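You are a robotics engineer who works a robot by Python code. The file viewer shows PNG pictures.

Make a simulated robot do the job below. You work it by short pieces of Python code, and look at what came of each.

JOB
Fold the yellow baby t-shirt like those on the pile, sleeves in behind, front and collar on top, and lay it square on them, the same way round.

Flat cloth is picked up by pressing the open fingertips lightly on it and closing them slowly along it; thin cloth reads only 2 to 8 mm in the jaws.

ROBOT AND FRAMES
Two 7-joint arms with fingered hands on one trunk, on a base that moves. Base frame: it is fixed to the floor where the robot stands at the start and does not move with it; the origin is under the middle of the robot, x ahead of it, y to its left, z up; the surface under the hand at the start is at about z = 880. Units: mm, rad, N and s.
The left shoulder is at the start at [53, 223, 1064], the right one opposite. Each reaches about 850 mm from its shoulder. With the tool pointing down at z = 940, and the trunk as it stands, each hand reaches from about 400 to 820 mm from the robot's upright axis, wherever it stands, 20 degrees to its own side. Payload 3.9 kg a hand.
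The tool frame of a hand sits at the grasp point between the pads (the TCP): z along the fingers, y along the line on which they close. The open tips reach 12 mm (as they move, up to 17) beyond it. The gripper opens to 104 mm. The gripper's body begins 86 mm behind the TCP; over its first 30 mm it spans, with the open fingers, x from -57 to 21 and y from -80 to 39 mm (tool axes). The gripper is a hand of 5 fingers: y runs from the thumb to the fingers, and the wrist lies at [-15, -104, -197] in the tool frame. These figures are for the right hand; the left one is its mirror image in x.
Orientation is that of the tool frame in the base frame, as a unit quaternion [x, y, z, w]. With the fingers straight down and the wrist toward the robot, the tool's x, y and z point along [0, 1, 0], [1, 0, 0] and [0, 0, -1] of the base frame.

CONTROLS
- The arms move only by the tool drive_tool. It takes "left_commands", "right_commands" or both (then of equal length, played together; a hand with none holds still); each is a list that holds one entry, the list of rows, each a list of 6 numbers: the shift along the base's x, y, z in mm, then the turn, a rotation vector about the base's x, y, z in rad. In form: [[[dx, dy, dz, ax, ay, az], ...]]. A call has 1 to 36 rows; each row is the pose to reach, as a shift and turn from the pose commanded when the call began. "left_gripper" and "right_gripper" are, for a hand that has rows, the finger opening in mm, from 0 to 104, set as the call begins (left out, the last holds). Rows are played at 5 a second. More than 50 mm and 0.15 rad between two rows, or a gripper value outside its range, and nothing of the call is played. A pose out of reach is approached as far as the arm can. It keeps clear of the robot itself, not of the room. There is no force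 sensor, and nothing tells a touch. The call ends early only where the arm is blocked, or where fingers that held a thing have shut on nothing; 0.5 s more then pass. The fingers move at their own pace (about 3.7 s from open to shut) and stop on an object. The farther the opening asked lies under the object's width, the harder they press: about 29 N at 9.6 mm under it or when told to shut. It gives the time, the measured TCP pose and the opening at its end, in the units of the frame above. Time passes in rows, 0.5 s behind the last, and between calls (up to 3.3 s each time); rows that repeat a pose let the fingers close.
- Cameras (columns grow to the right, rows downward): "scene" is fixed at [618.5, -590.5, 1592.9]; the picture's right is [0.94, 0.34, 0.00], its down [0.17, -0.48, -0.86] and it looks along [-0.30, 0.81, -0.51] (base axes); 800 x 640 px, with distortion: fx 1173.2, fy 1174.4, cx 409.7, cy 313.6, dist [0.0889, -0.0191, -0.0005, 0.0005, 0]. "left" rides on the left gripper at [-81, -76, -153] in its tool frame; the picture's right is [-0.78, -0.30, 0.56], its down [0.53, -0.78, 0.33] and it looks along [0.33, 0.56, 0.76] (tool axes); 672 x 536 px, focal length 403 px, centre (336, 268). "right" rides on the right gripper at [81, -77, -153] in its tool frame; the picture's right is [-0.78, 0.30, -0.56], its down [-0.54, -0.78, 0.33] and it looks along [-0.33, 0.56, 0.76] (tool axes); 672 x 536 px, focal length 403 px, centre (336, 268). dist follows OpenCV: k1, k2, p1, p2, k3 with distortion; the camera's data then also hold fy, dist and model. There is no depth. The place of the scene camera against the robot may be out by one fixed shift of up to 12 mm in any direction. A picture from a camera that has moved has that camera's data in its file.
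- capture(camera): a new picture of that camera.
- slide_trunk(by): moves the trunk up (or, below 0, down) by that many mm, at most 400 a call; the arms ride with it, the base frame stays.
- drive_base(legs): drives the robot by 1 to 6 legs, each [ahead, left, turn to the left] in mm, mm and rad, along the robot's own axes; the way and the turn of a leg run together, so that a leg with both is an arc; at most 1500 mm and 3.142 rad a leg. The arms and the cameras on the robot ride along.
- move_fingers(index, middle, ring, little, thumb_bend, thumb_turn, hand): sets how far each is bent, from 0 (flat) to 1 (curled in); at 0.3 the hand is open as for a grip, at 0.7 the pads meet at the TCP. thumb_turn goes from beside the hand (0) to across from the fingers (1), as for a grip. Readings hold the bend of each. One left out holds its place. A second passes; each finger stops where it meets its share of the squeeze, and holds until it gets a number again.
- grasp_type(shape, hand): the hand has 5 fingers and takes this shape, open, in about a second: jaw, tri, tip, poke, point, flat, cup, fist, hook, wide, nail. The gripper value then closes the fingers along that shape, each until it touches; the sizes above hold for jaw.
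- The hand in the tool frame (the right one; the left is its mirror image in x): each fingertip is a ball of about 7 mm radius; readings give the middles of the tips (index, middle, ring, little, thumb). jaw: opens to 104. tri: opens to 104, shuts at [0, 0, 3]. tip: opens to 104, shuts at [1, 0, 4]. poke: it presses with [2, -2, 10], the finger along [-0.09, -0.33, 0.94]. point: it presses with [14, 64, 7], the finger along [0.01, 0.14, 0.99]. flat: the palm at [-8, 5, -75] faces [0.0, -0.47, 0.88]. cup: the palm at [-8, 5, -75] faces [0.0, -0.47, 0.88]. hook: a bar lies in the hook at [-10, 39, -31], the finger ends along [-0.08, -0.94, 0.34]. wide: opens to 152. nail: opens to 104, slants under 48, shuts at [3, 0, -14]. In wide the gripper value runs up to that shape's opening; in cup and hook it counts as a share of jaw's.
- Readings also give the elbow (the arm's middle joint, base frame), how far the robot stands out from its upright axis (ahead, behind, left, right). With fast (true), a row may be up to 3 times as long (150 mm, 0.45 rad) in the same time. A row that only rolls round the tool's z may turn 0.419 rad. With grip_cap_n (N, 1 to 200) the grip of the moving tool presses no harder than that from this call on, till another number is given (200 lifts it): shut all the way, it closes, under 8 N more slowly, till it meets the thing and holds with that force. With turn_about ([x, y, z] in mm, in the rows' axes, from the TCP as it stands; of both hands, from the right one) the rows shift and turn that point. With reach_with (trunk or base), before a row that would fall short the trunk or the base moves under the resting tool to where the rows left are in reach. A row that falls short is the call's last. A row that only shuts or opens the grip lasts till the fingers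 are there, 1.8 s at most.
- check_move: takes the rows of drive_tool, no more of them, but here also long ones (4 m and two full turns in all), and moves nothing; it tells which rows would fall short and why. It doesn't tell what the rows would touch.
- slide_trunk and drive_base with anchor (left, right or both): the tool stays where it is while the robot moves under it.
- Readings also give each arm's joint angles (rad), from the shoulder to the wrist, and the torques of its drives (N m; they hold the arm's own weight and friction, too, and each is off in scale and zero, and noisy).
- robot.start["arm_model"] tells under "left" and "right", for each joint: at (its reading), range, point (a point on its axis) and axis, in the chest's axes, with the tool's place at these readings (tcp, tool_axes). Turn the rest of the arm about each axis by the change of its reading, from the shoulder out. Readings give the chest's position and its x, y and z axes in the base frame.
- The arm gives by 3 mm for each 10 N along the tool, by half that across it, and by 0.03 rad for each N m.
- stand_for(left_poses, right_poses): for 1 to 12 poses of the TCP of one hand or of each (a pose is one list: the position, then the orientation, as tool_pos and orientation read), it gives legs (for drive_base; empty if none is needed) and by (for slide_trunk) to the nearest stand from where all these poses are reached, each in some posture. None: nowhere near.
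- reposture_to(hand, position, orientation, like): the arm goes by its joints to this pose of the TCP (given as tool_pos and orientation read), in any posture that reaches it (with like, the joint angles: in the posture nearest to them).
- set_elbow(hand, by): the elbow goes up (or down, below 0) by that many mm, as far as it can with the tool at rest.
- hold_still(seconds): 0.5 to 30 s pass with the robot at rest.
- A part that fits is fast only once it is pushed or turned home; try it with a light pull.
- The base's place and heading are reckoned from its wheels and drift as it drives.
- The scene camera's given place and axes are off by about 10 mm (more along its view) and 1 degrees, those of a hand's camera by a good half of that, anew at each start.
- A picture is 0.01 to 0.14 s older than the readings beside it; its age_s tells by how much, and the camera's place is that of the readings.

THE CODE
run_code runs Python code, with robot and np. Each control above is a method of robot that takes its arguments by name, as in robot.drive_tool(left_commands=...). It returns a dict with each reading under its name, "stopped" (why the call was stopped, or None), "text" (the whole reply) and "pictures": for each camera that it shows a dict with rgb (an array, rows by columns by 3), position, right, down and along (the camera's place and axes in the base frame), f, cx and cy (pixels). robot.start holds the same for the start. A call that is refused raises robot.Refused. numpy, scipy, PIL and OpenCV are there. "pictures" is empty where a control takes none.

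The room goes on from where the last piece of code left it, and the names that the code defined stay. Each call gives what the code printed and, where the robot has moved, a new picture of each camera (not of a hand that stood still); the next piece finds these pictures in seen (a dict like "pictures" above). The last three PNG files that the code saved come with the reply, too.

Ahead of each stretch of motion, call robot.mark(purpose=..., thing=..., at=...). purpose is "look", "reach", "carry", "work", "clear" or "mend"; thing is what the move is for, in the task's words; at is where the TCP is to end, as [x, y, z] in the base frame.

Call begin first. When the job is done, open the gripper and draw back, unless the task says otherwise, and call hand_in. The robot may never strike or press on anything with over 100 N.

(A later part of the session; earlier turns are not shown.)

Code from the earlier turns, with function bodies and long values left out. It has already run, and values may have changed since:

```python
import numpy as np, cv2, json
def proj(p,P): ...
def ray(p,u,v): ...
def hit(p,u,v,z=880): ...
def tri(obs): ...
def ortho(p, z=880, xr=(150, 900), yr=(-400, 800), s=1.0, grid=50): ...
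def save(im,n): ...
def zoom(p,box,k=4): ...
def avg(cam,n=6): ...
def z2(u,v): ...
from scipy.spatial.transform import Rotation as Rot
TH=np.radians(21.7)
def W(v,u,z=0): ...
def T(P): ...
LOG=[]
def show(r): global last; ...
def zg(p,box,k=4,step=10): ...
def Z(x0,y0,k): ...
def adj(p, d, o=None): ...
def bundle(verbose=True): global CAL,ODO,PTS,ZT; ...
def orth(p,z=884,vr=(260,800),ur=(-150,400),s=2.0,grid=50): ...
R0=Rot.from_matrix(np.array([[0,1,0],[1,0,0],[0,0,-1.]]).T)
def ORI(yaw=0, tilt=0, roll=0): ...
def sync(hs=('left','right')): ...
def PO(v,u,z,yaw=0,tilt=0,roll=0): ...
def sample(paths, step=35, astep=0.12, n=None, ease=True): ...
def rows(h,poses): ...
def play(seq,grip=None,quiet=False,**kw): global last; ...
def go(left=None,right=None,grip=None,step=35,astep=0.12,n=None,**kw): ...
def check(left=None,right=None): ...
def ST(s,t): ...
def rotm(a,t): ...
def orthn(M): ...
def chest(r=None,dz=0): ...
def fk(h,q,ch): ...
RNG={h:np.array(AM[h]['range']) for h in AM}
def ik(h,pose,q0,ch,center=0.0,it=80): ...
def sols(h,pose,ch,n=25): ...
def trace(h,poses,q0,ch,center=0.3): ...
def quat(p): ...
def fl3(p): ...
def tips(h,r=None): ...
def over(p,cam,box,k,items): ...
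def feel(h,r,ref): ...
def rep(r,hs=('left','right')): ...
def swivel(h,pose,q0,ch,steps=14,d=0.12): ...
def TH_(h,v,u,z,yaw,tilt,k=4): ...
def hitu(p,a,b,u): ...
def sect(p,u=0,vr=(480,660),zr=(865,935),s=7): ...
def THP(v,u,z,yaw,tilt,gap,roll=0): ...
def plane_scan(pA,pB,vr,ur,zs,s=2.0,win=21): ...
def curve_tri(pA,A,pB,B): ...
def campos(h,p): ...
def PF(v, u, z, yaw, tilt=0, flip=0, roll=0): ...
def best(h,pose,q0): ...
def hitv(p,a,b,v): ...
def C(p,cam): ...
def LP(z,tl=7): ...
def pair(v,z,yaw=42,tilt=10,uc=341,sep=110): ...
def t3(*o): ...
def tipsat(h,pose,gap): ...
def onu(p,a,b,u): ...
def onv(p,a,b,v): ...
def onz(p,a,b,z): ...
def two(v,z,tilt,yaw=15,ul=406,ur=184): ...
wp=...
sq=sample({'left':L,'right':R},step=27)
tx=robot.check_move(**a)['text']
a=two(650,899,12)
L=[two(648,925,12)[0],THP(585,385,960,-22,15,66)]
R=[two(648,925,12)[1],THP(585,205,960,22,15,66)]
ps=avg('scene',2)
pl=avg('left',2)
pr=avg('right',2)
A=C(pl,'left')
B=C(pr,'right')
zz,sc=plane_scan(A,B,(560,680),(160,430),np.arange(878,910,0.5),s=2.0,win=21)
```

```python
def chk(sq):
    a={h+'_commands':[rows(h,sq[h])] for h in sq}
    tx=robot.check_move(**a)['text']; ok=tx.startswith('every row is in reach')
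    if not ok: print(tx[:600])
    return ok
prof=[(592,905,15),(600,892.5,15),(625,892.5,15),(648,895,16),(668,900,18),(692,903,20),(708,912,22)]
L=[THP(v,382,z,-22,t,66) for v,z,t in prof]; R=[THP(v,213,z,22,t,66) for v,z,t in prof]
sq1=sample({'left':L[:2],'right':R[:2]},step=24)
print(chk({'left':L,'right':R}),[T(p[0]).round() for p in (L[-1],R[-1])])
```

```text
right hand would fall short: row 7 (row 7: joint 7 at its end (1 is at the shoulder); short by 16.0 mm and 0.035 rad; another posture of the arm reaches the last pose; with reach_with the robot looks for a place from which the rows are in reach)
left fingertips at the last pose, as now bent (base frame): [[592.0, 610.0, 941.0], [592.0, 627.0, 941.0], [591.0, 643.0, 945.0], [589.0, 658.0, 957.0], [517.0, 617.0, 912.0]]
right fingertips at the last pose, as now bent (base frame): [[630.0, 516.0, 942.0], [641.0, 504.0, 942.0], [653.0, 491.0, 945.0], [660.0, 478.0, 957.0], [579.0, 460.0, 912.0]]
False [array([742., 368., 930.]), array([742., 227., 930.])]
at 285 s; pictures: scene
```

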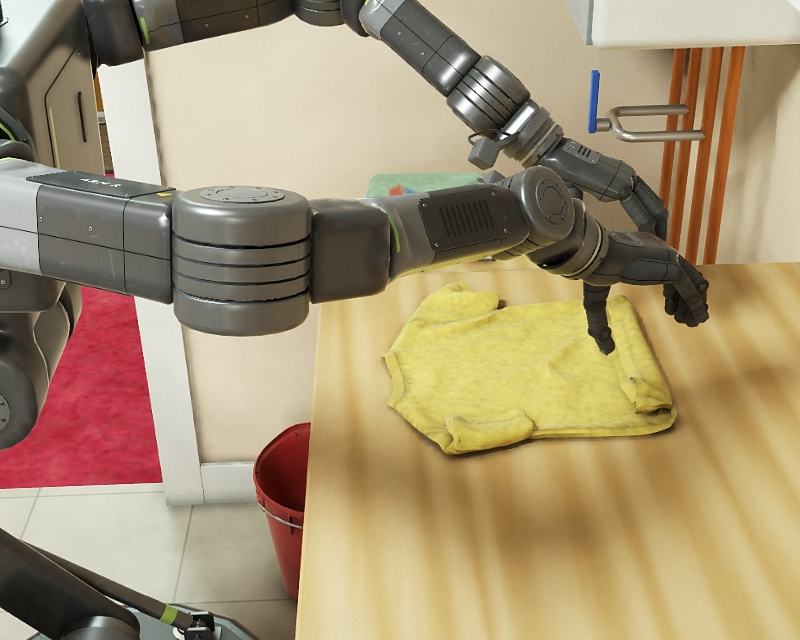

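```python
prof=[(592,905,15),(600,892.5,15),(625,892.5,15),(648,895,15),(668,900,15),(690,903,15),(703,915,15)]
L=[THP(v,384,z,-30,t,66) for v,z,t in prof]; R=[THP(v,212,z,15,t,66) for v,z,t in prof]
ok=chk({'left':L,'right':R}); print(ok)
if ok:
    robot.mark(purpose='mend',thing="yellow t-shirt's turned-back hem",at=fl3(R[-1][0]))
    r=go(left=L[:2],right=R[:2],step=24,quiet=True)
    r=go(left=L[2:],right=R[2:],step=13)
    ps=avg('scene',2);pl=avg('left',1);pr=avg('right',1)
    save(orth(C(ps,'scene'),886,(260,800),(40,600),1.8),'a')
```

```text
left hand would fall short: row 7 (row 7: the arm is stretched; short by 9.0 mm and 0.0 rad; the last pose is in reach with the trunk moved by -150.0 mm; with reach_with the robot looks for a place from which the rows are in reach)
left fingertips at the last pose, as now bent (base frame): [[588.0, 599.0, 935.0], [591.0, 616.0, 935.0], [592.0, 632.0, 939.0], [594.0, 647.0, 951.0], [512.0, 617.0, 915.0]]
right fingertips at the last pose, as now bent (base frame): [[634.0, 509.0, 935.0], [644.0, 495.0, 935.0], [655.0, 481.0, 938.0], [662.0, 468.0, 951.0], [575.0, 457.0, 915.0]]
False
at 285 s; pictures: scene
```

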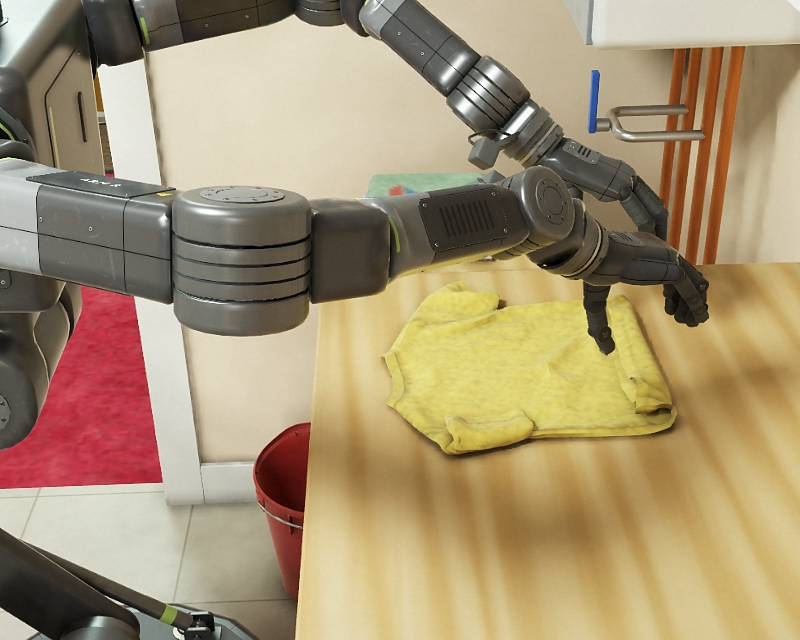

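```python
prof=[(592,905,15),(600,892.5,15),(625,892.5,15),(648,895,16),(668,900,18),(690,903,20),(701,914,22)]
L=[THP(v,384,z,-29,t,66) for v,z,t in prof]; R=[THP(v,212,z,15,15,66) for v,z,t in prof]
ok=chk({'left':L,'right':R}); print(ok)
if ok:
    robot.mark(purpose='mend',thing="yellow t-shirt's turned-back hem",at=fl3(R[-1][0]))
    r=go(left=L[:2],right=R[:2],step=24,quiet=True)
    r=go(left=L[2:],right=R[2:],step=13)
    ps=avg('scene',2);pl=avg('left',1);pr=avg('right',1)
    save(orth(C(ps,'scene'),886,(260,800),(40,600),1.8),'a')
```

```text
True
t 289.4 stopped None
left vuz [733.67 365.32 931.6 ] gap 66.4 q [0.738, 0.648, 0.125, 0.145] elbow [ 321.32  591.08 1133.  ] j [1.499, 0.075, -1.765, 0.576, 1.67, -0.333, 0.014]
right vuz [739.03 222.19 927.9 ] gap 65.9 q [0.443, 0.887, 0.118, 0.059] elbow [ 309.42   77.05 1146.  ] j [1.539, 0.253, -1.785, 0.649, -1.621, 0.475, -2.899]
left err [ 0.4  -0.8  -0.54] 0.005 rows 10
right err [0.52 0.14 0.39] 0.005 rows 10
at 289 s; pictures: scene, right, left, a.png
```

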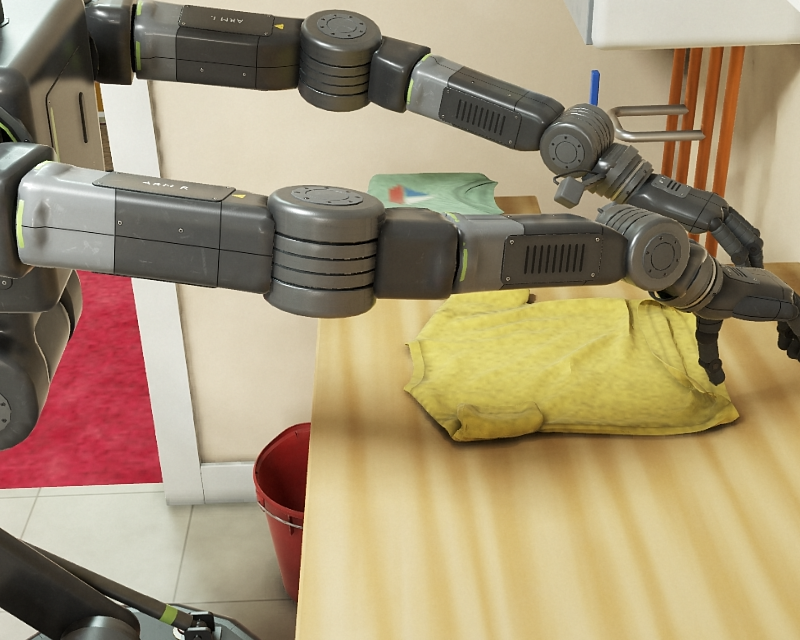

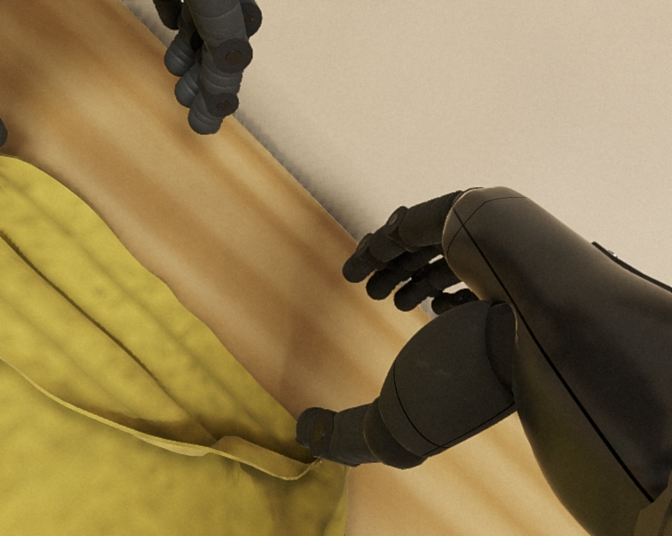

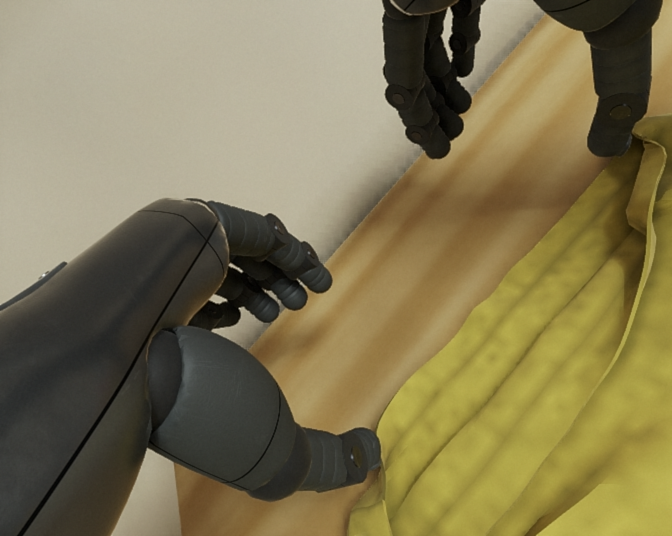

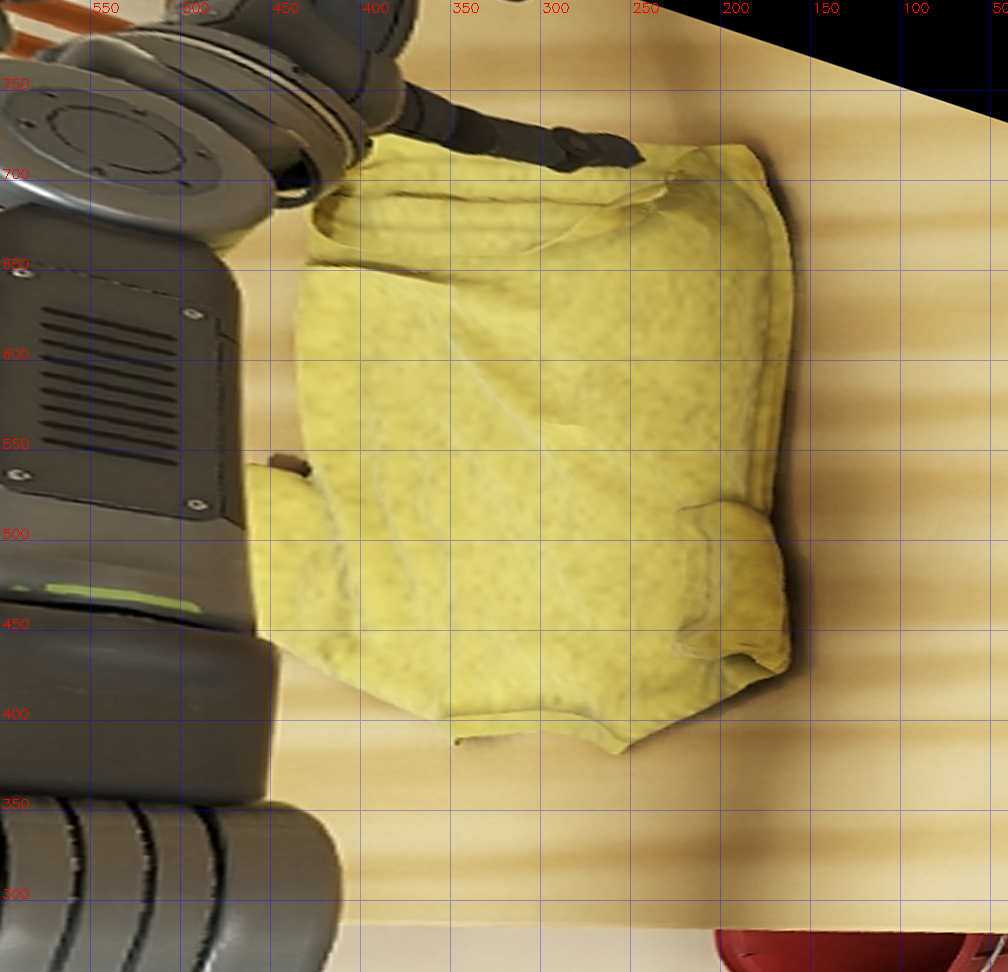

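```python
ps=avg('scene',3);pl=avg('left',3);pr=avg('right',3)
save(zoom(ps,(590,280,770,450),6),'a')
A=C(pl,'left');B=C(pr,'right');S=C(ps,'scene')
save(np.hstack([orth(A,890,(580,760),(140,460),2.4),orth(B,890,(580,760),(140,460),2.4)]),'b')
save(np.hstack([zoom(pl,(330,100,672,536),2),zoom(pr,(0,100,380,536),2)]),'c')
```

```text
at 289 s; pictures: a.png, b.png, c.png
```

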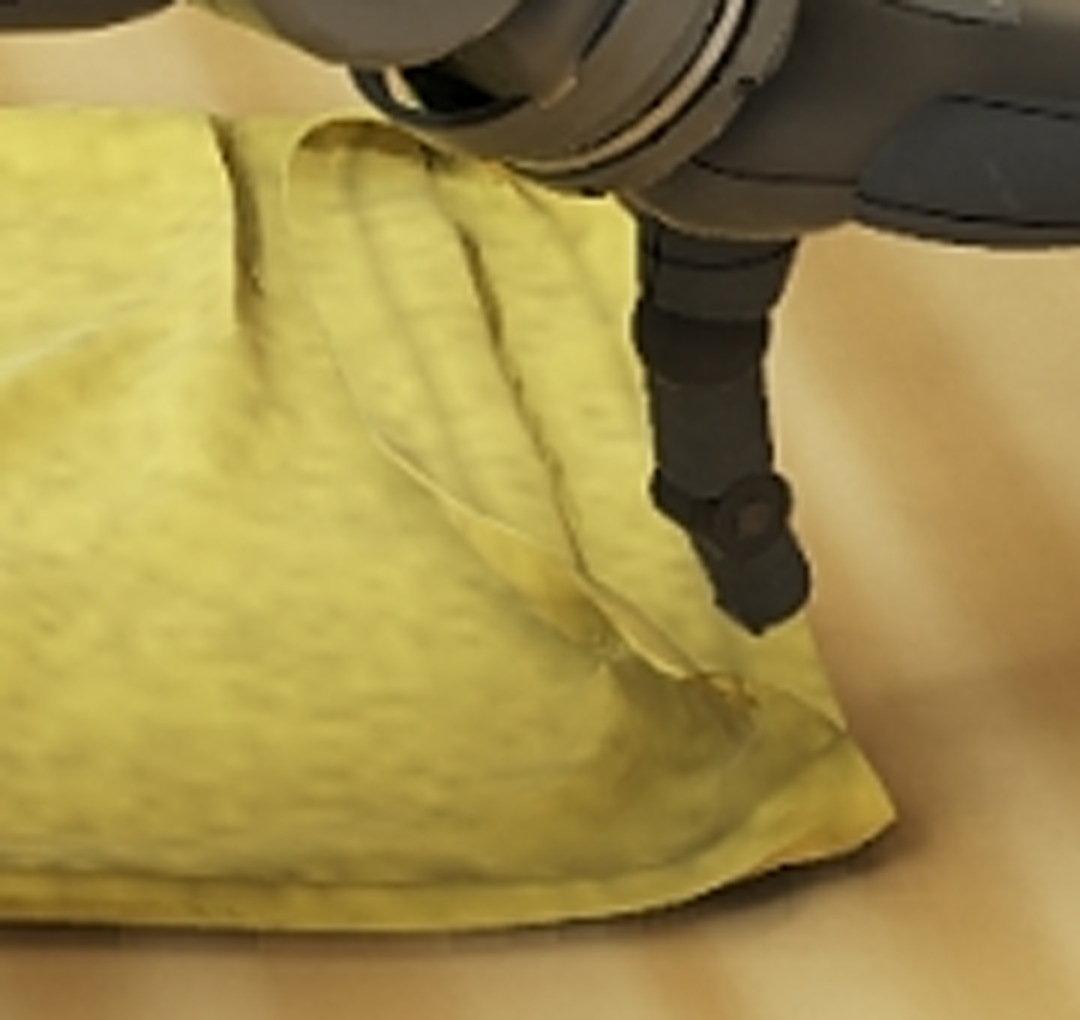

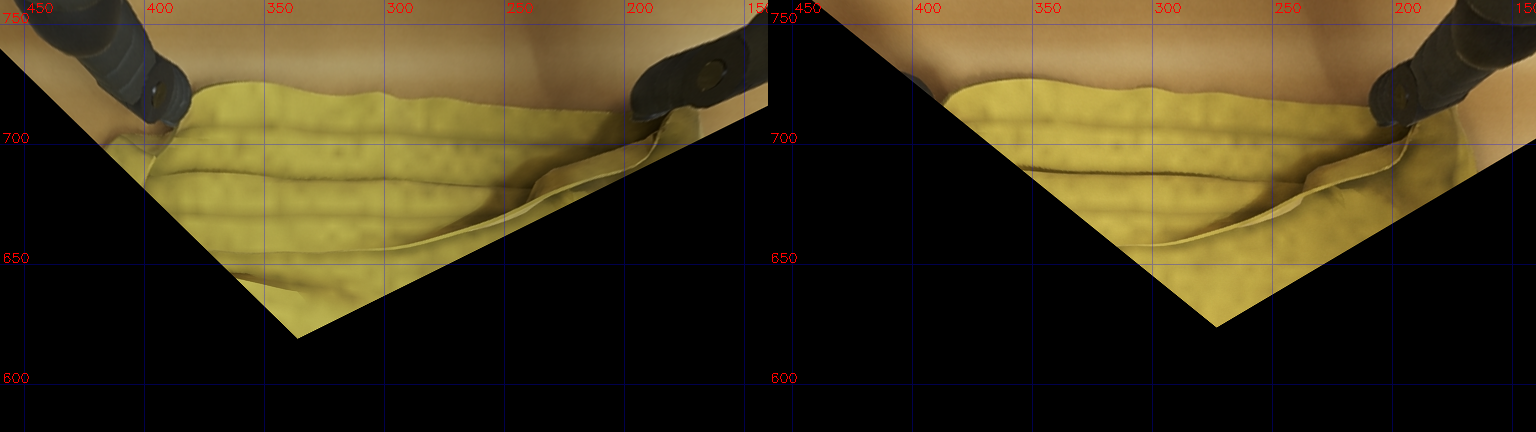

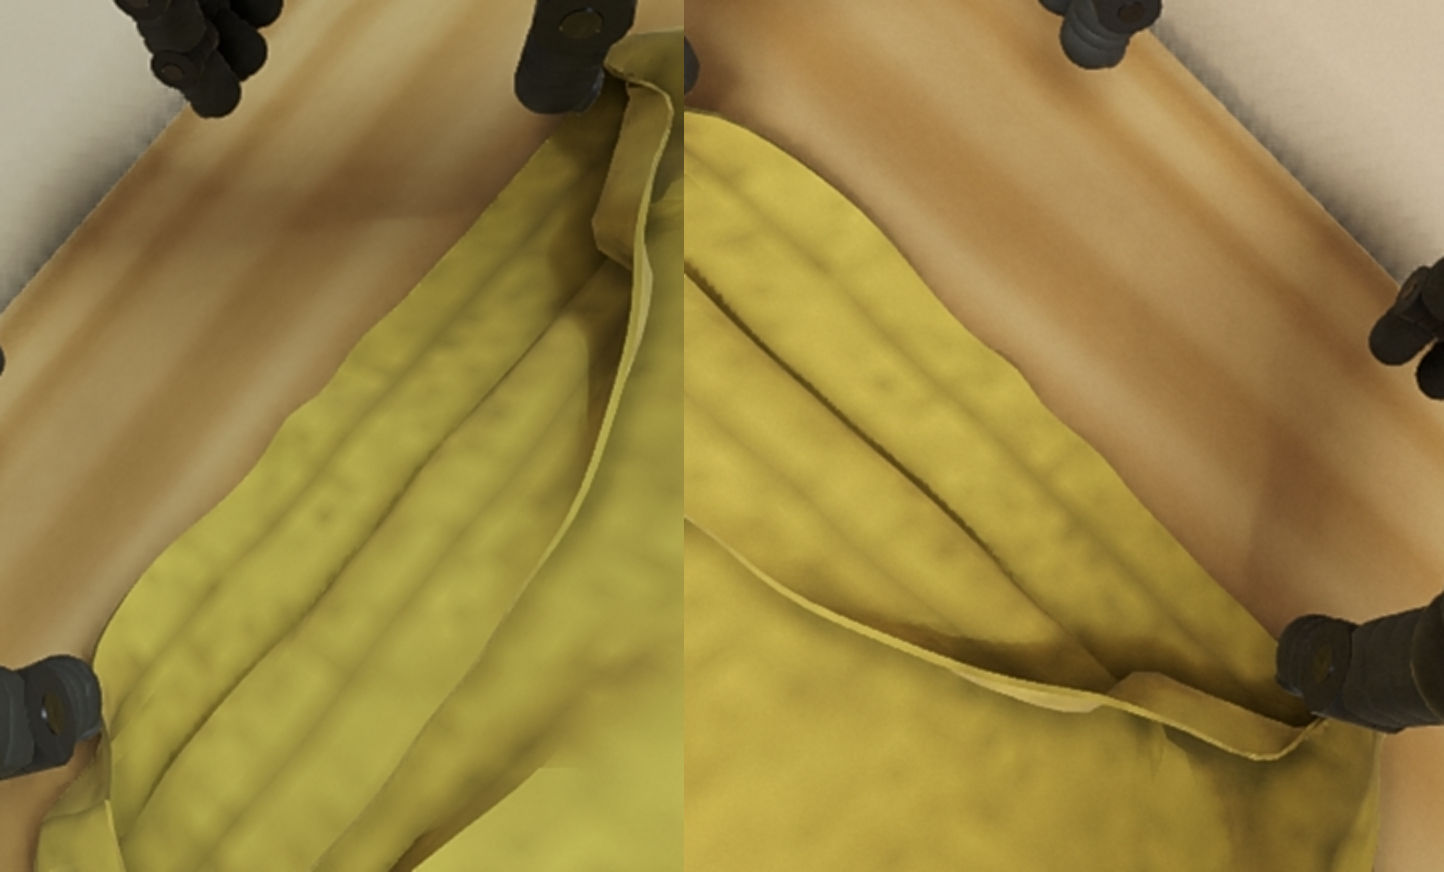

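```python
zs=Z(590,280,6); zl=Z(330,100,2); zr=lambda a,b:Z(0,100,2)(a-684,b)
Es=[zs(*p) for p in [(300,140),(287,185),(290,250),(320,340),(372,430),(460,505),(560,560),(620,630),(680,678)]]
El=[zl(*p) for p in [(315,868),(370,795),(430,715),(510,610),(565,525),(600,450),(632,340),(642,260),(648,190),(668,105)]]
Er=[zr(*p) for p in [(686,520),(780,592),(880,640),(1000,680),(1110,700),(1200,745),(1255,757)]]
for x in curve_tri(A,El,S,Es): print('L-S',x)
for x in curve_tri(B,Er,S,Es): print('R-S',x)
for x in curve_tri(B,Er,A,El): print('R-L',x)
```

```text
L-S (array([659.4, 374. , 881.5]), np.float64(0.03))
L-S (array([656.1, 357.5, 888.8]), np.float64(0.04))
L-S (array([652.8, 340.6, 896. ]), np.float64(0.03))
L-S (array([649.2, 319.7, 903.5]), np.float64(0.04))
L-S (array([643.2, 307.8, 918.8]), np.float64(0.02))
L-S (array([654.3, 286.5, 900.8]), np.float64(0.06))
L-S (array([659.9, 265.2, 903.2]), np.float64(0.03))
L-S (array([666. , 249.5, 905.8]), np.float64(0.1))
L-S (array([671.8, 235.1, 908.5]), np.float64(0.1))
L-S (array([681.9, 209.6, 905.5]), np.float64(0.09))
R-S (array([658. , 314.8, 888. ]), np.float64(0.05))
R-S (array([655.7, 294.2, 896.5]), np.float64(0.05))
R-S (array([658.2, 276.9, 900.5]), np.float64(0.08))
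R-S (array([664.2, 257.3, 903.2]), np.float64(0.12))
R-S (array([672.3, 239.6, 906.2]), np.float64(0.13))
R-S (array([676. , 220.6, 907.8]), np.float64(0.1))
R-S (array([682.5, 208.4, 905.2]), np.float64(0.12))
R-L (array([661.7, 317.7, 876.5]), np.float64(0.12))
R-L (array([660.9, 296.3, 880.8]), np.float64(0.07))
R-L (array([648. , 276.1, 929.5]), np.float64(0.05))
R-L (array([659.7, 258.5, 914.8]), np.float64(0.05))
R-L (array([656.3, 247.3, 941.2]), np.float64(0.22))
R-L (array([692. , 209.2, 875. ]), np.float64(0.55))
R-L (array([683.3, 207.7, 903.8]), np.float64(0.45))
at 289 s; pictures: none, as the robot has not moved
```

```python
L1=[THP(690,375,945,-29,22,66),THP(650,320,940,-29,22,66),THP(634,284,915,-29,22,66),THP(638,284,894.5,-29,22,66)]
R1=[THP(660,190,965,15,15,66),THP(560,185,985,18,15,66),THP(480,195,975,20,15,66),THP(440,205,960,20,15,66)]
L2=[THP(662,292,895,-29,22,66),THP(686,308,899,-29,25,66),THP(703,335,901,-29,28,66),THP(704,375,899,-29,28,66),THP(700,415,898,-29,26,66),THP(696,432,915,-29,24,66)]
ok=chk({'left':L1+L2,'right':R1+[R1[-1]]*len(L2)}); print(ok)
if ok:
    robot.mark(purpose='mend',thing="yellow t-shirt's back hem",at=fl3(L2[-1][0]))
    r=go(left=L1,right=R1,step=34,quiet=True)
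    r=go(left=L2,step=15)
    ps=avg('scene',2);pl=avg('left',1);pr=avg('right',1)
    save(orth(C(ps,'scene'),886,(260,800),(40,600),1.8),'a')
```

```text
True
t 296.7 stopped None
left vuz [728.35 414.15 934.5 ] gap 66.4 q [0.734, 0.646, 0.139, 0.155] elbow [ 314.16  648.82 1121.  ] j [1.445, 0.253, -1.6, 0.773, 1.41, -0.342, 0.108]
right vuz [476.92 218.87 973.7 ] gap 65.9 q [0.406, 0.905, 0.119, 0.051] elbow [ 198.51 -106.98 1204.  ] j [1.782, 0.916, -1.909, 2.093, -2.45, 0.829, -1.902]
left err [ 0.65 -0.29  0.08] 0.004 rows 14
at 297 s; pictures: scene, right, left, a.png
```

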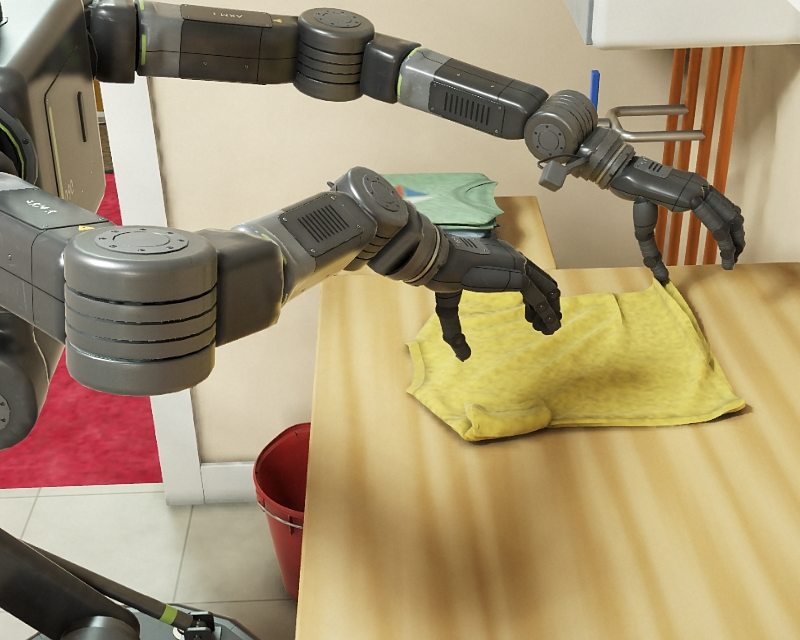

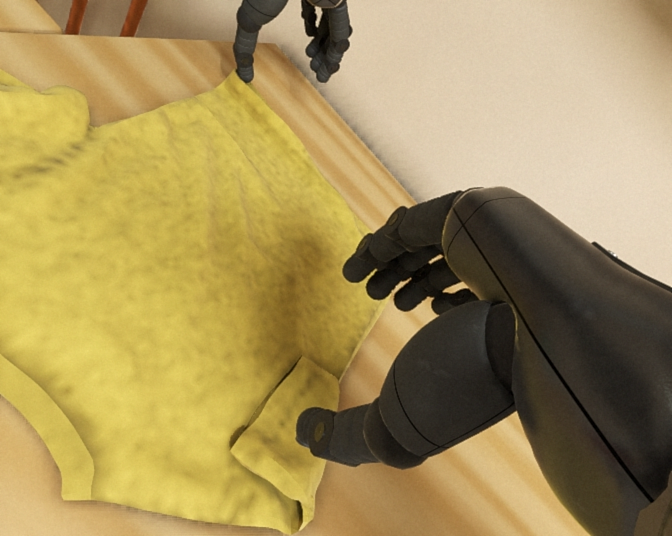

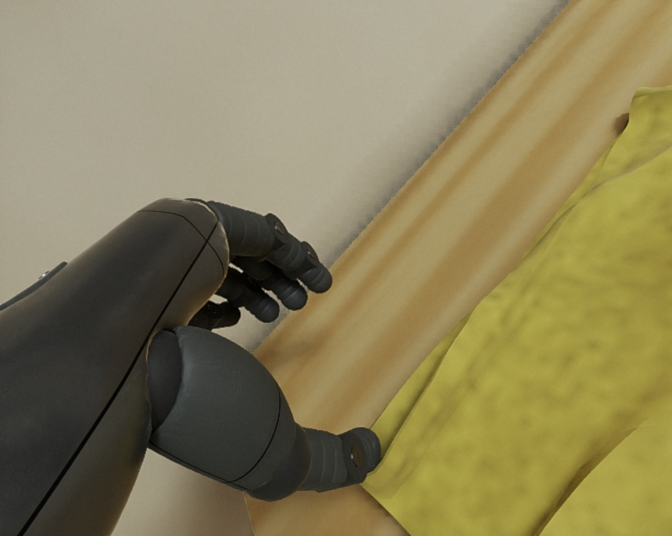

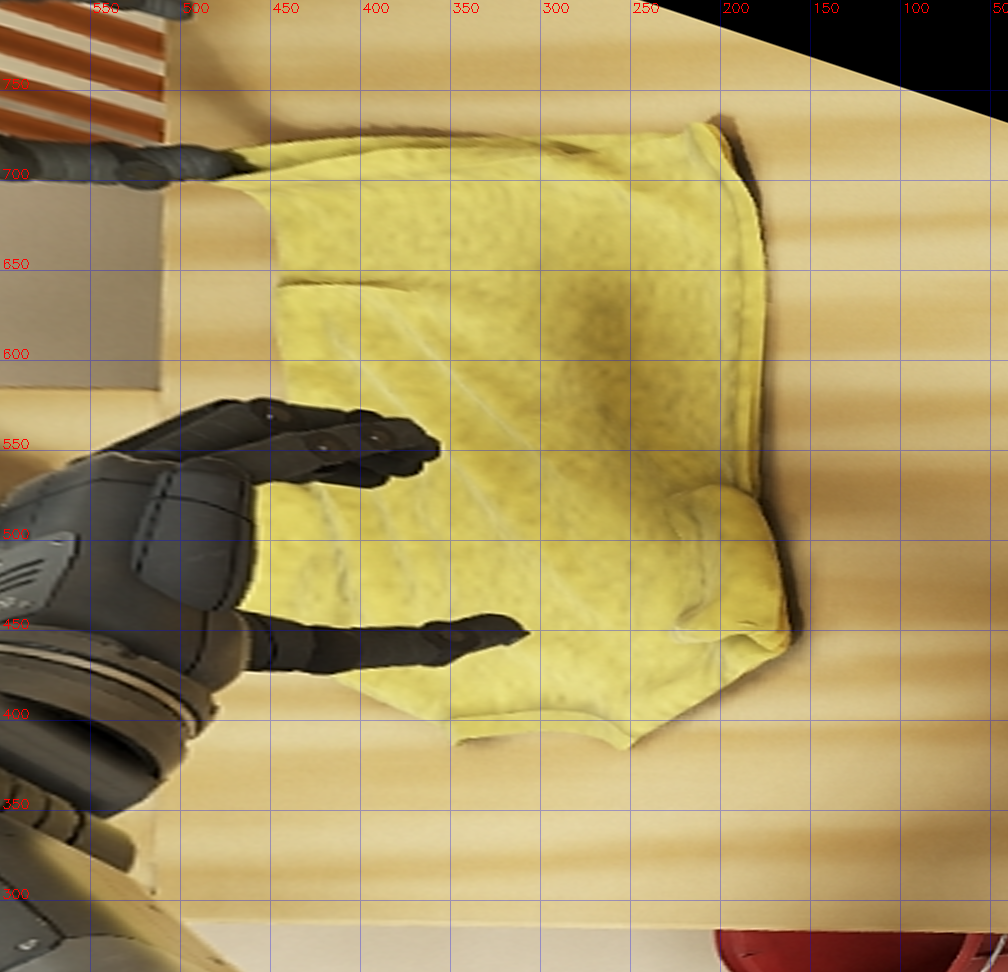

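```python
ps=avg('scene',3);pl=avg('left',3);pr=avg('right',3)
save(zoom(ps,(610,230,730,340),8),'a')
save(np.hstack([zoom(pr,(190,30,300,140),7),zoom(pl,(310,400,420,510),7)]),'b')
save(orth(C(pr,'right'),885,(360,760),(130,540),2.3),'c')
```

```text
at 297 s; pictures: a.png, b.png, c.png
```

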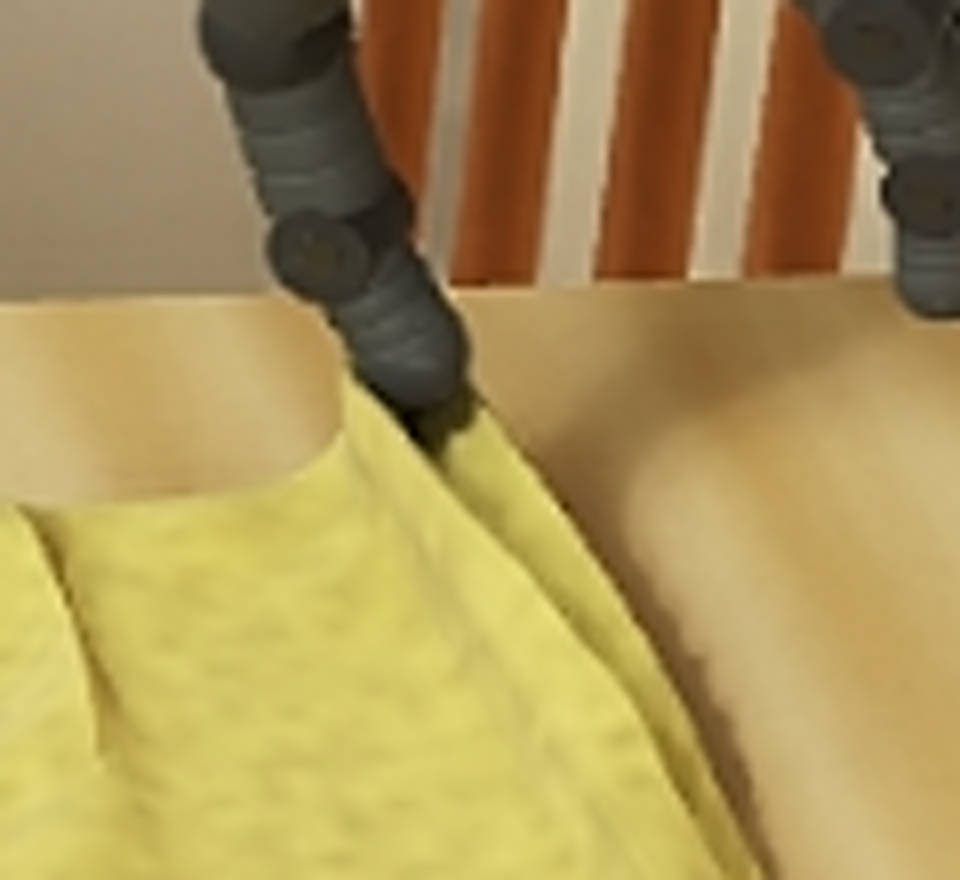

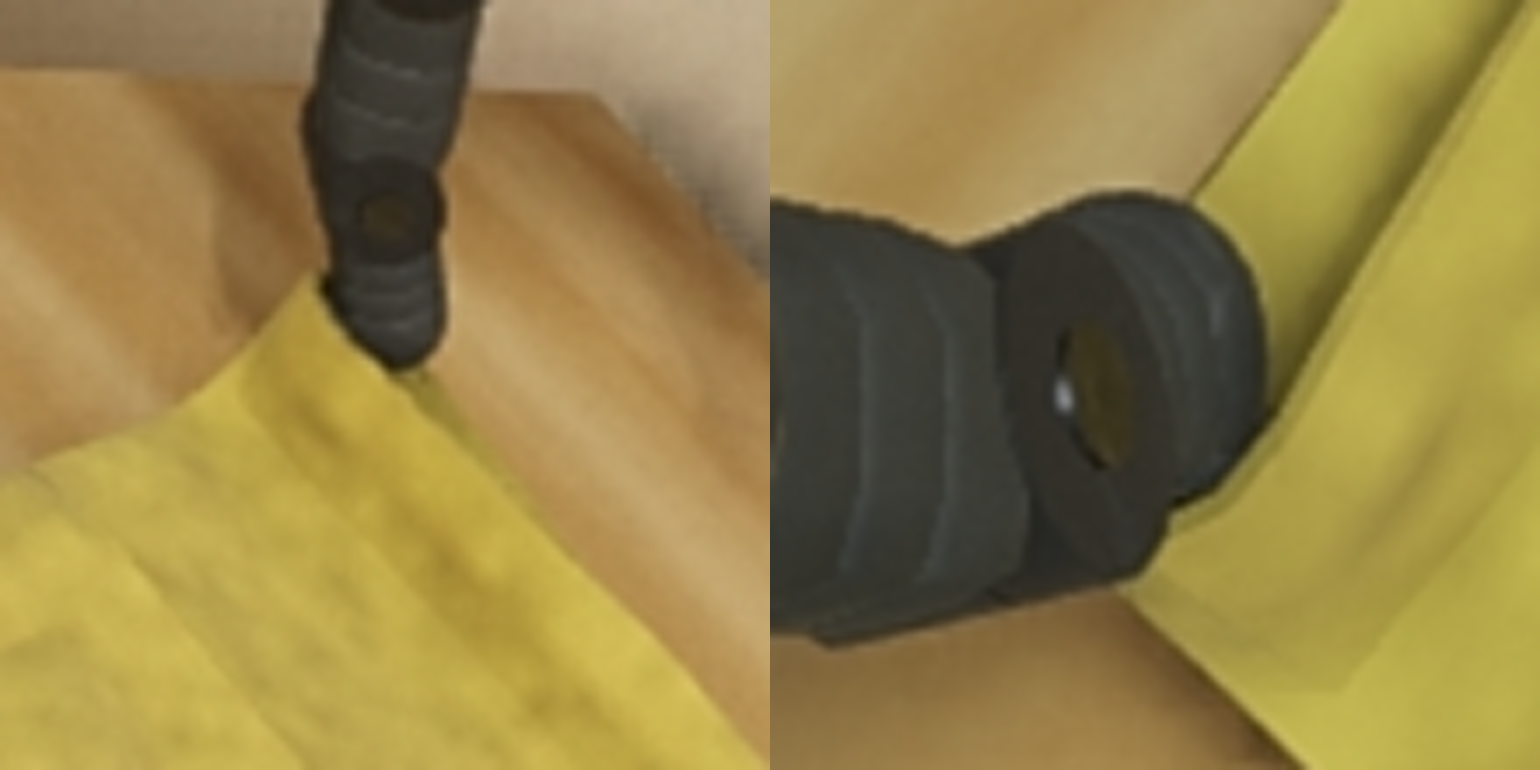

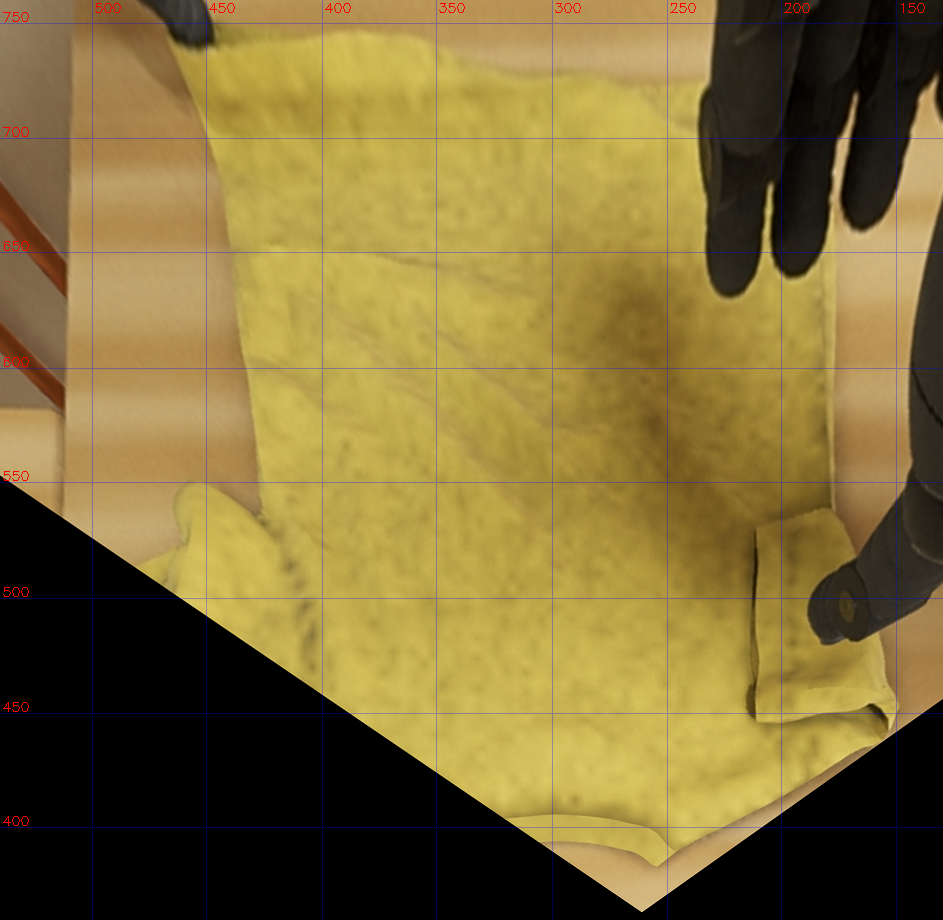

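```python
def ytr(q):
    R_=Rot.from_quat(q)*R0.inv()
    R_=Rot.from_euler('z',-TH)*R_
    a=R_.as_euler('ZXY',degrees=True); return np.array([a[0],-a[2],a[1]]).round().astype(int)
print(len(LOG))
for r_ in LOG:
    try:
        if r_['time_s']>175: break
        print(r_['time_s'],'L',T(np.array(r_['left_tool_pos'])).round().astype(int),ytr(r_['left_orientation']),r_['left_finger_gap'],'R',T(np.array(r_['right_tool_pos'])).round().astype(int),ytr(r_['right_orientation']),r_['right_finger_gap'],'j5',r_['right_joint angles'][4])
    except Exception as e: print(e)
```

```text
102
2.2 L [ 234  496 1178] [0 0 0] 103.7 R [ 402  197 1170] [0 0 0] 103.7 j5 -1.576
5.0 L [ 235  496 1178] [0 0 0] 103.7 R [599 -47 964] [7 0 0] 43.2 j5 -1.854
8.7 L [563 243 966] [8 0 0] 103.7 R [599 -48 964] [7 0 0] 43.2 j5 -1.855
11.2 L [558 244 903] [8 0 0] 44.3 R [597 -43 902] [7 0 0] 43.2 j5 -1.958
12.8 L [558 244 893] [8 0 0] 44.8 R [598 -43 893] [7 0 0] 43.5 j5 -1.974
15.3 L [559 244 894] [7 0 0] 0.0 R [597 -43 894] [7 0 0] 0.0 j5 -1.972
17.7 L [572 254 964] [6 0 0] 0.0 R [607 -36 964] [7 0 0] 0.0 j5 -1.857
19.6 L [ 573  254 1063] [6 0 0] 0.0 R [ 607  -36 1063] [6 0 0] 0.0 j5 -1.911
23.5 L [ 713  310 1188] [ 0 12  0] 0.0 R [ 715   19 1189] [ 0 12  0] 0.0 j5 -1.963
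29.7 L [396 310 907] [ 0 13  0] 0.0 R [398  19 907] [ 0 13  0] 0.0 j5 -2.761
34.8 L [366 310 903] [ 0 10  0] 0.0 R [368  20 903] [ 0 10  0] 0.0 j5 -2.726
41.8 L [353 310 903] [0 4 0] 34.0 R [355  20 903] [0 4 0] 34.6 j5 -2.581
43.5 L [410 307 912] [ 0 -2  0] 48.9 R [424  29 912] [ 0 -1  0] 13.5 j5 -2.361
44.8 L [410 309 895] [ 0 -2  0] 49.1 R [426  30 894] [ 0 -1  0] 13.5 j5 -2.409
46.7 L [394 310 894] [ 0 -1  0] 39.2 R [406  30 893] [ 0 -1  0] 38.3 j5 -2.431
48.3 L [419 304 936] [-5 -1  0] 42.1 R [428  28 932] [0 0 0] 28.1 j5 -2.323
50.0 L [536 277 910] [-20   0   0] 42.4 R [495  22 911] [0 0 0] 28.1 j5 -2.327
51.4 L [537 276 894] [-20   0   0] 42.4 R [492  21 893] [0 0 0] 28.1 j5 -2.365
55.0 L [537 276 894] [-20   0   0] 0.0 R [492  22 894] [0 0 0] 0.0 j5 -2.365
58.9 L [ 339  275 1261] [-15  12   0] 0.0 R [ 339   22 1200] [ 0 12  0] 0.0 j5 -1.731
68.6 L [660 277 957] [5 0 0] 0.0 R [640  22 922] [0 0 0] 0.0 j5 -2.114
70.9 L [572 283 914] [18 36  0] 0.0 R [607  22 911] [-3 25  0] 0.0 j5 -2.866
76.5 L [565 283 915] [16 28  0] 35.6 R [599  21 912] [-2 18  0] 35.4 j5 -2.667
80.2 L [529 252 911] [ -8 -14   0] 35.6 R [537  22 905] [ 0 -2  0] 35.1 j5 -2.194
80.2 L [529 252 911] [ -8 -14   0] 35.6 R [537  22 905] [ 0 -2  0] 35.1 j5 -2.194
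82.8 L [371 246 936] [16  0  0] 35.6 R [443  21 923] [0 0 0] 28.6 j5 -2.3
84.8 L [562 250 905] [0 0 0] 35.6 R [443  21 923] [0 0 0] 28.6 j5 -2.3
88.2 L [558 250 905] [0 0 0] 0.0 R [443  21 923] [0 0 0] 28.6 j5 -2.3
90.2 L [507 234 907] [16 27  0] 0.0 R [443  21 922] [0 0 0] 28.6 j5 -2.299
91.3 L [517 236 909] [16 27  0] 0.0 R [443  21 923] [0 0 0] 28.6 j5 -2.299
94.6 L [363 238 916] [18  0  0] 30.8 R [443  21 923] [0 0 0] 28.6 j5 -2.302
96.5 L [365 244 894] [18  0  0] 30.8 R [439  19 893] [0 0 0] 28.6 j5 -2.382
99.2 L [365 243 894] [18  0  0] 0.0 R [438  19 893] [0 0 0] 0.0 j5 -2.382
100.3 L [375 245 928] [13  0  0] 0.0 R [440  19 908] [ 0 -2  0] 0.0 j5 -2.299
102.2 L [375 245 928] [13  0  0] 0.0 R [435  21 906] [0 2 0] 25.4 j5 -2.403
103.2 L [374 245 929] [13  0  0] 0.0 R [437  21 894] [0 3 0] 21.9 j5 -2.475
105.0 L [374 245 928] [13  0  0] 0.0 R [445  21 894] [0 4 0] 0.0 j5 -2.468
107.9 L [510 251 918] [-16 -26   0] 0.0 R [464  23 912] [  0 -26   0] 0.0 j5 -1.719
111.2 L [527 254 916] [-18 -28   0] 0.0 R [476  22 908] [  0 -30   0] 0.0 j5 -1.646
112.7 L [527 253 916] [-18 -28   0] 0.0 R [471  20 927] [ 0 -4  0] 63.7 j5 -2.161
115.3 L [527 253 916] [-18 -28   0] 0.0 R [494  32 910] [ 0 14  0] 63.7 j5 -2.66
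118.2 L [527 253 916] [-18 -28   0] 0.0 R [467  24 910] [0 7 0] 0.0 j5 -2.496
120.6 L [527 253 916] [-18 -28   0] 0.0 R [496  17 906] [  0 -34   0] 0.0 j5 -1.552
123.3 L [527 253 916] [-18 -28   0] 0.0 R [560  16 905] [ 0 10  0] 30.0 j5 -2.463
124.8 L [527 253 916] [-18 -28   0] 0.0 R [509  13 905] [ 0 10  0] 30.0 j5 -2.539
126.7 L [528 245 945] [-12   0   0] 38.1 R [529  20 933] [-6  0  0] 30.0 j5 -2.178
128.0 L [522 232 935] [-12  15   0] 61.8 R [539  38 927] [ 8 12  0] 69.9 j5 -2.487
131.4 L [522 232 935] [-12  15   0] 61.8 R [658  48 933] [ 8 11  0] 69.9 j5 -2.185
134.8 L [613 201 946] [-14  15   0] 62.1 R [578  29 929] [22 14  0] 69.9 j5 -2.318
136.4 L [489 285 932] [ 0 15  0] 62.1 R [578  29 929] [22 14  0] 69.9 j5 -2.318
137.4 L [492 278 906] [ 0 15  0] 62.1 R [581  28 907] [22 14  0] 69.9 j5 -2.368
140.0 L [435 282 904] [ 0 14  0] 62.9 R [438  11 903] [15 12  0] 71.6 j5 -2.683
144.0 L [540  10 923] [-87   3   0] 24.3 R [435   4 921] [45  5  0] 26.7 j5 -1.925
145.1 L [537  14 896] [-87   3   0] 24.6 R [441   9 895] [45  5  0] 27.3 j5 -1.998
147.1 L [537  17 896] [-87   1   0] 0.0 R [448  14 895] [45  3  0] 0.0 j5 -1.927
149.2 L [536  38 942] [-87   6  -1] 0.0 R [447  34 942] [45  2 -1] 0.0 j5 -1.85
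153.1 L [522 245 990] [-87  29  -1] 0.0 R [406 251 998] [55 -9 -9] 0.0 j5 -1.674
155.2 L [524 279 930] [-88  43  -2] 0.0 R [398 289 932] [ 59 -19 -14] 0.0 j5 -1.803
158.1 L [525 281 985] [-87  27  -1] 44.8 R [398 265 995] [56 -5 -5] 36.2 j5 -1.899
161.4 L [470 167 940] [-86  -5   0] 56.7 R [ 371  -70 1000] [38  3  0] 36.2 j5 -1.754
163.2 L [472 165 897] [-86  -4   0] 29.2 R [ 371  -70 1001] [38  3  0] 36.2 j5 -1.752
164.9 L [471 178 896] [-86 -13   0] 0.0 R [ 371  -70 1001] [38  3  0] 36.2 j5 -1.752
168.2 L [ 465  350 1111] [-76   5   0] 0.0 R [ 371  -69 1001] [38  3  0] 36.2 j5 -1.749
at 297 s; pictures: none, as the robot has not moved
```

```python
for r_ in LOG:
    try:
        if r_['time_s']<168 or r_['time_s']>262: continue
        print(r_['time_s'],'L',T(np.array(r_['left_tool_pos'])).round().astype(int),ytr(r_['left_orientation']),r_['left_finger_gap'],'R',T(np.array(r_['right_tool_pos'])).round().astype(int),ytr(r_['right_orientation']),r_['right_finger_gap'],'j5',r_['right_joint angles'][4])
    except Exception as e: print(e)
print(RNG)
```

```text
168.2 L [ 465  350 1111] [-76   5   0] 0.0 R [ 371  -69 1001] [38  3  0] 36.2 j5 -1.749
181.6 L [ 649  345 1096] [-2 17  0] 0.0 R [ 371  -69 1001] [38  3  0] 36.2 j5 -1.749
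190.2 L [ 568  345 1032] [-2 27  0] 0.0 R [ 371  -70 1001] [38  3  0] 36.2 j5 -1.751
194.3 L [440 345 919] [-2 36  0] 0.0 R [ 370  -70 1001] [38  3  0] 36.2 j5 -1.751
197.4 L [ 454  400 1010] [-2 12  0] 55.1 R [ 370  -69 1001] [38  3  0] 36.2 j5 -1.747
202.2 L [ 456  398 1010] [-2 12  0] 55.1 R [ 373  149 1001] [38  3  0] 36.2 j5 -1.754
204.6 L [451 392 942] [-42  14   0] 25.1 R [460 297 942] [42 14  0] 27.0 j5 -2.26
206.7 L [451 392 898] [-42  14   0] 27.0 R [460 297 898] [42 14  0] 26.7 j5 -2.375
208.8 L [456 386 897] [-42  14   0] 0.0 R [466 302 896] [42 14  0] 0.0 j5 -2.372
213.3 L [454 409 895] [-42  14   0] 0.0 R [457 286 897] [42 14  0] 0.0 j5 -2.367
219.5 L [436 403 930] [-38  29   0] 35.4 R [460 289 922] [42 16  0] 0.0 j5 -2.335
221.0 L [458 379 899] [-50   7   0] 26.7 R [460 289 914] [42 16  0] 0.0 j5 -2.356
223.2 L [454 381 899] [-50   3   0] 0.0 R [454 299 909] [42 16  0] 0.0 j5 -2.405
225.3 L [473 396 955] [-43   9   0] 0.0 R [475 286 955] [42 13  0] 0.0 j5 -2.138
227.5 L [ 529  395 1126] [-42  12   0] 0.0 R [ 530  286 1125] [42 12  0] 0.0 j5 -1.656
231.4 L [ 379  397 1126] [-42  12   0] 0.0 R [ 380  287 1125] [42 12  0] 0.0 j5 -1.656
239.0 L [344 395 923] [-39   5   0] 0.0 R [344 287 923] [39  5  0] 0.0 j5 -2.049
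242.3 L [494 395 915] [-34   4   0] 0.0 R [485 286 915] [34  4  0] 0.0 j5 -1.593
244.8 L [ 351  449 1018] [-10  10   0] 28.9 R [ 353  224 1017] [10 10  0] 30.2 j5 -2.208
246.3 L [351 415 915] [-22   6   0] 28.9 R [361 250 915] [22  2  0] 30.2 j5 -2.15
247.4 L [351 415 896] [-22   6   0] 30.0 R [362 250 895] [22  3  0] 30.8 j5 -2.218
250.6 L [354 414 896] [-22   6   0] 0.0 R [365 252 896] [22  3  0] 0.0 j5 -2.199
251.9 L [378 424 953] [-22   5   0] 0.0 R [382 243 952] [22  2  0] 0.0 j5 -1.988
254.0 L [ 437  446 1012] [-18   0   0] 0.0 R [ 438  230 1012] [18  0  0] 0.0 j5 -1.714
256.3 L [ 587  441 1012] [-18   0   0] 0.0 R [ 587  226 1012] [18  0  0] 0.0 j5 -1.709
258.3 L [561 357 984] [-18   0   0] 0.0 R [432 200 912] [18  4  0] 0.0 j5 -2.379
261.5 L [676 426 972] [-18   0   0] 0.0 R [ 408  170 1004] [12  8  0] 32.7 j5 -2.222
{'left': array([[-1.15,  2.97],
       [-0.4 ,  2.57],
       [-2.57,  2.57],
       [ 0.03,  2.51],
       [-2.86,  2.86],
       [-2.01,  2.01],
       [-3.  ,  3.  ]]), 'right': array([[-1.15,  2.97],
       [-0.4 ,  2.57],
       [-2.57,  2.57],
       [ 0.03,  2.51],
       [-2.86,  2.86],
       [-2.01,  2.01],
       [-3.  ,  3.  ]])}
at 297 s; pictures: none, as the robot has not moved
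```

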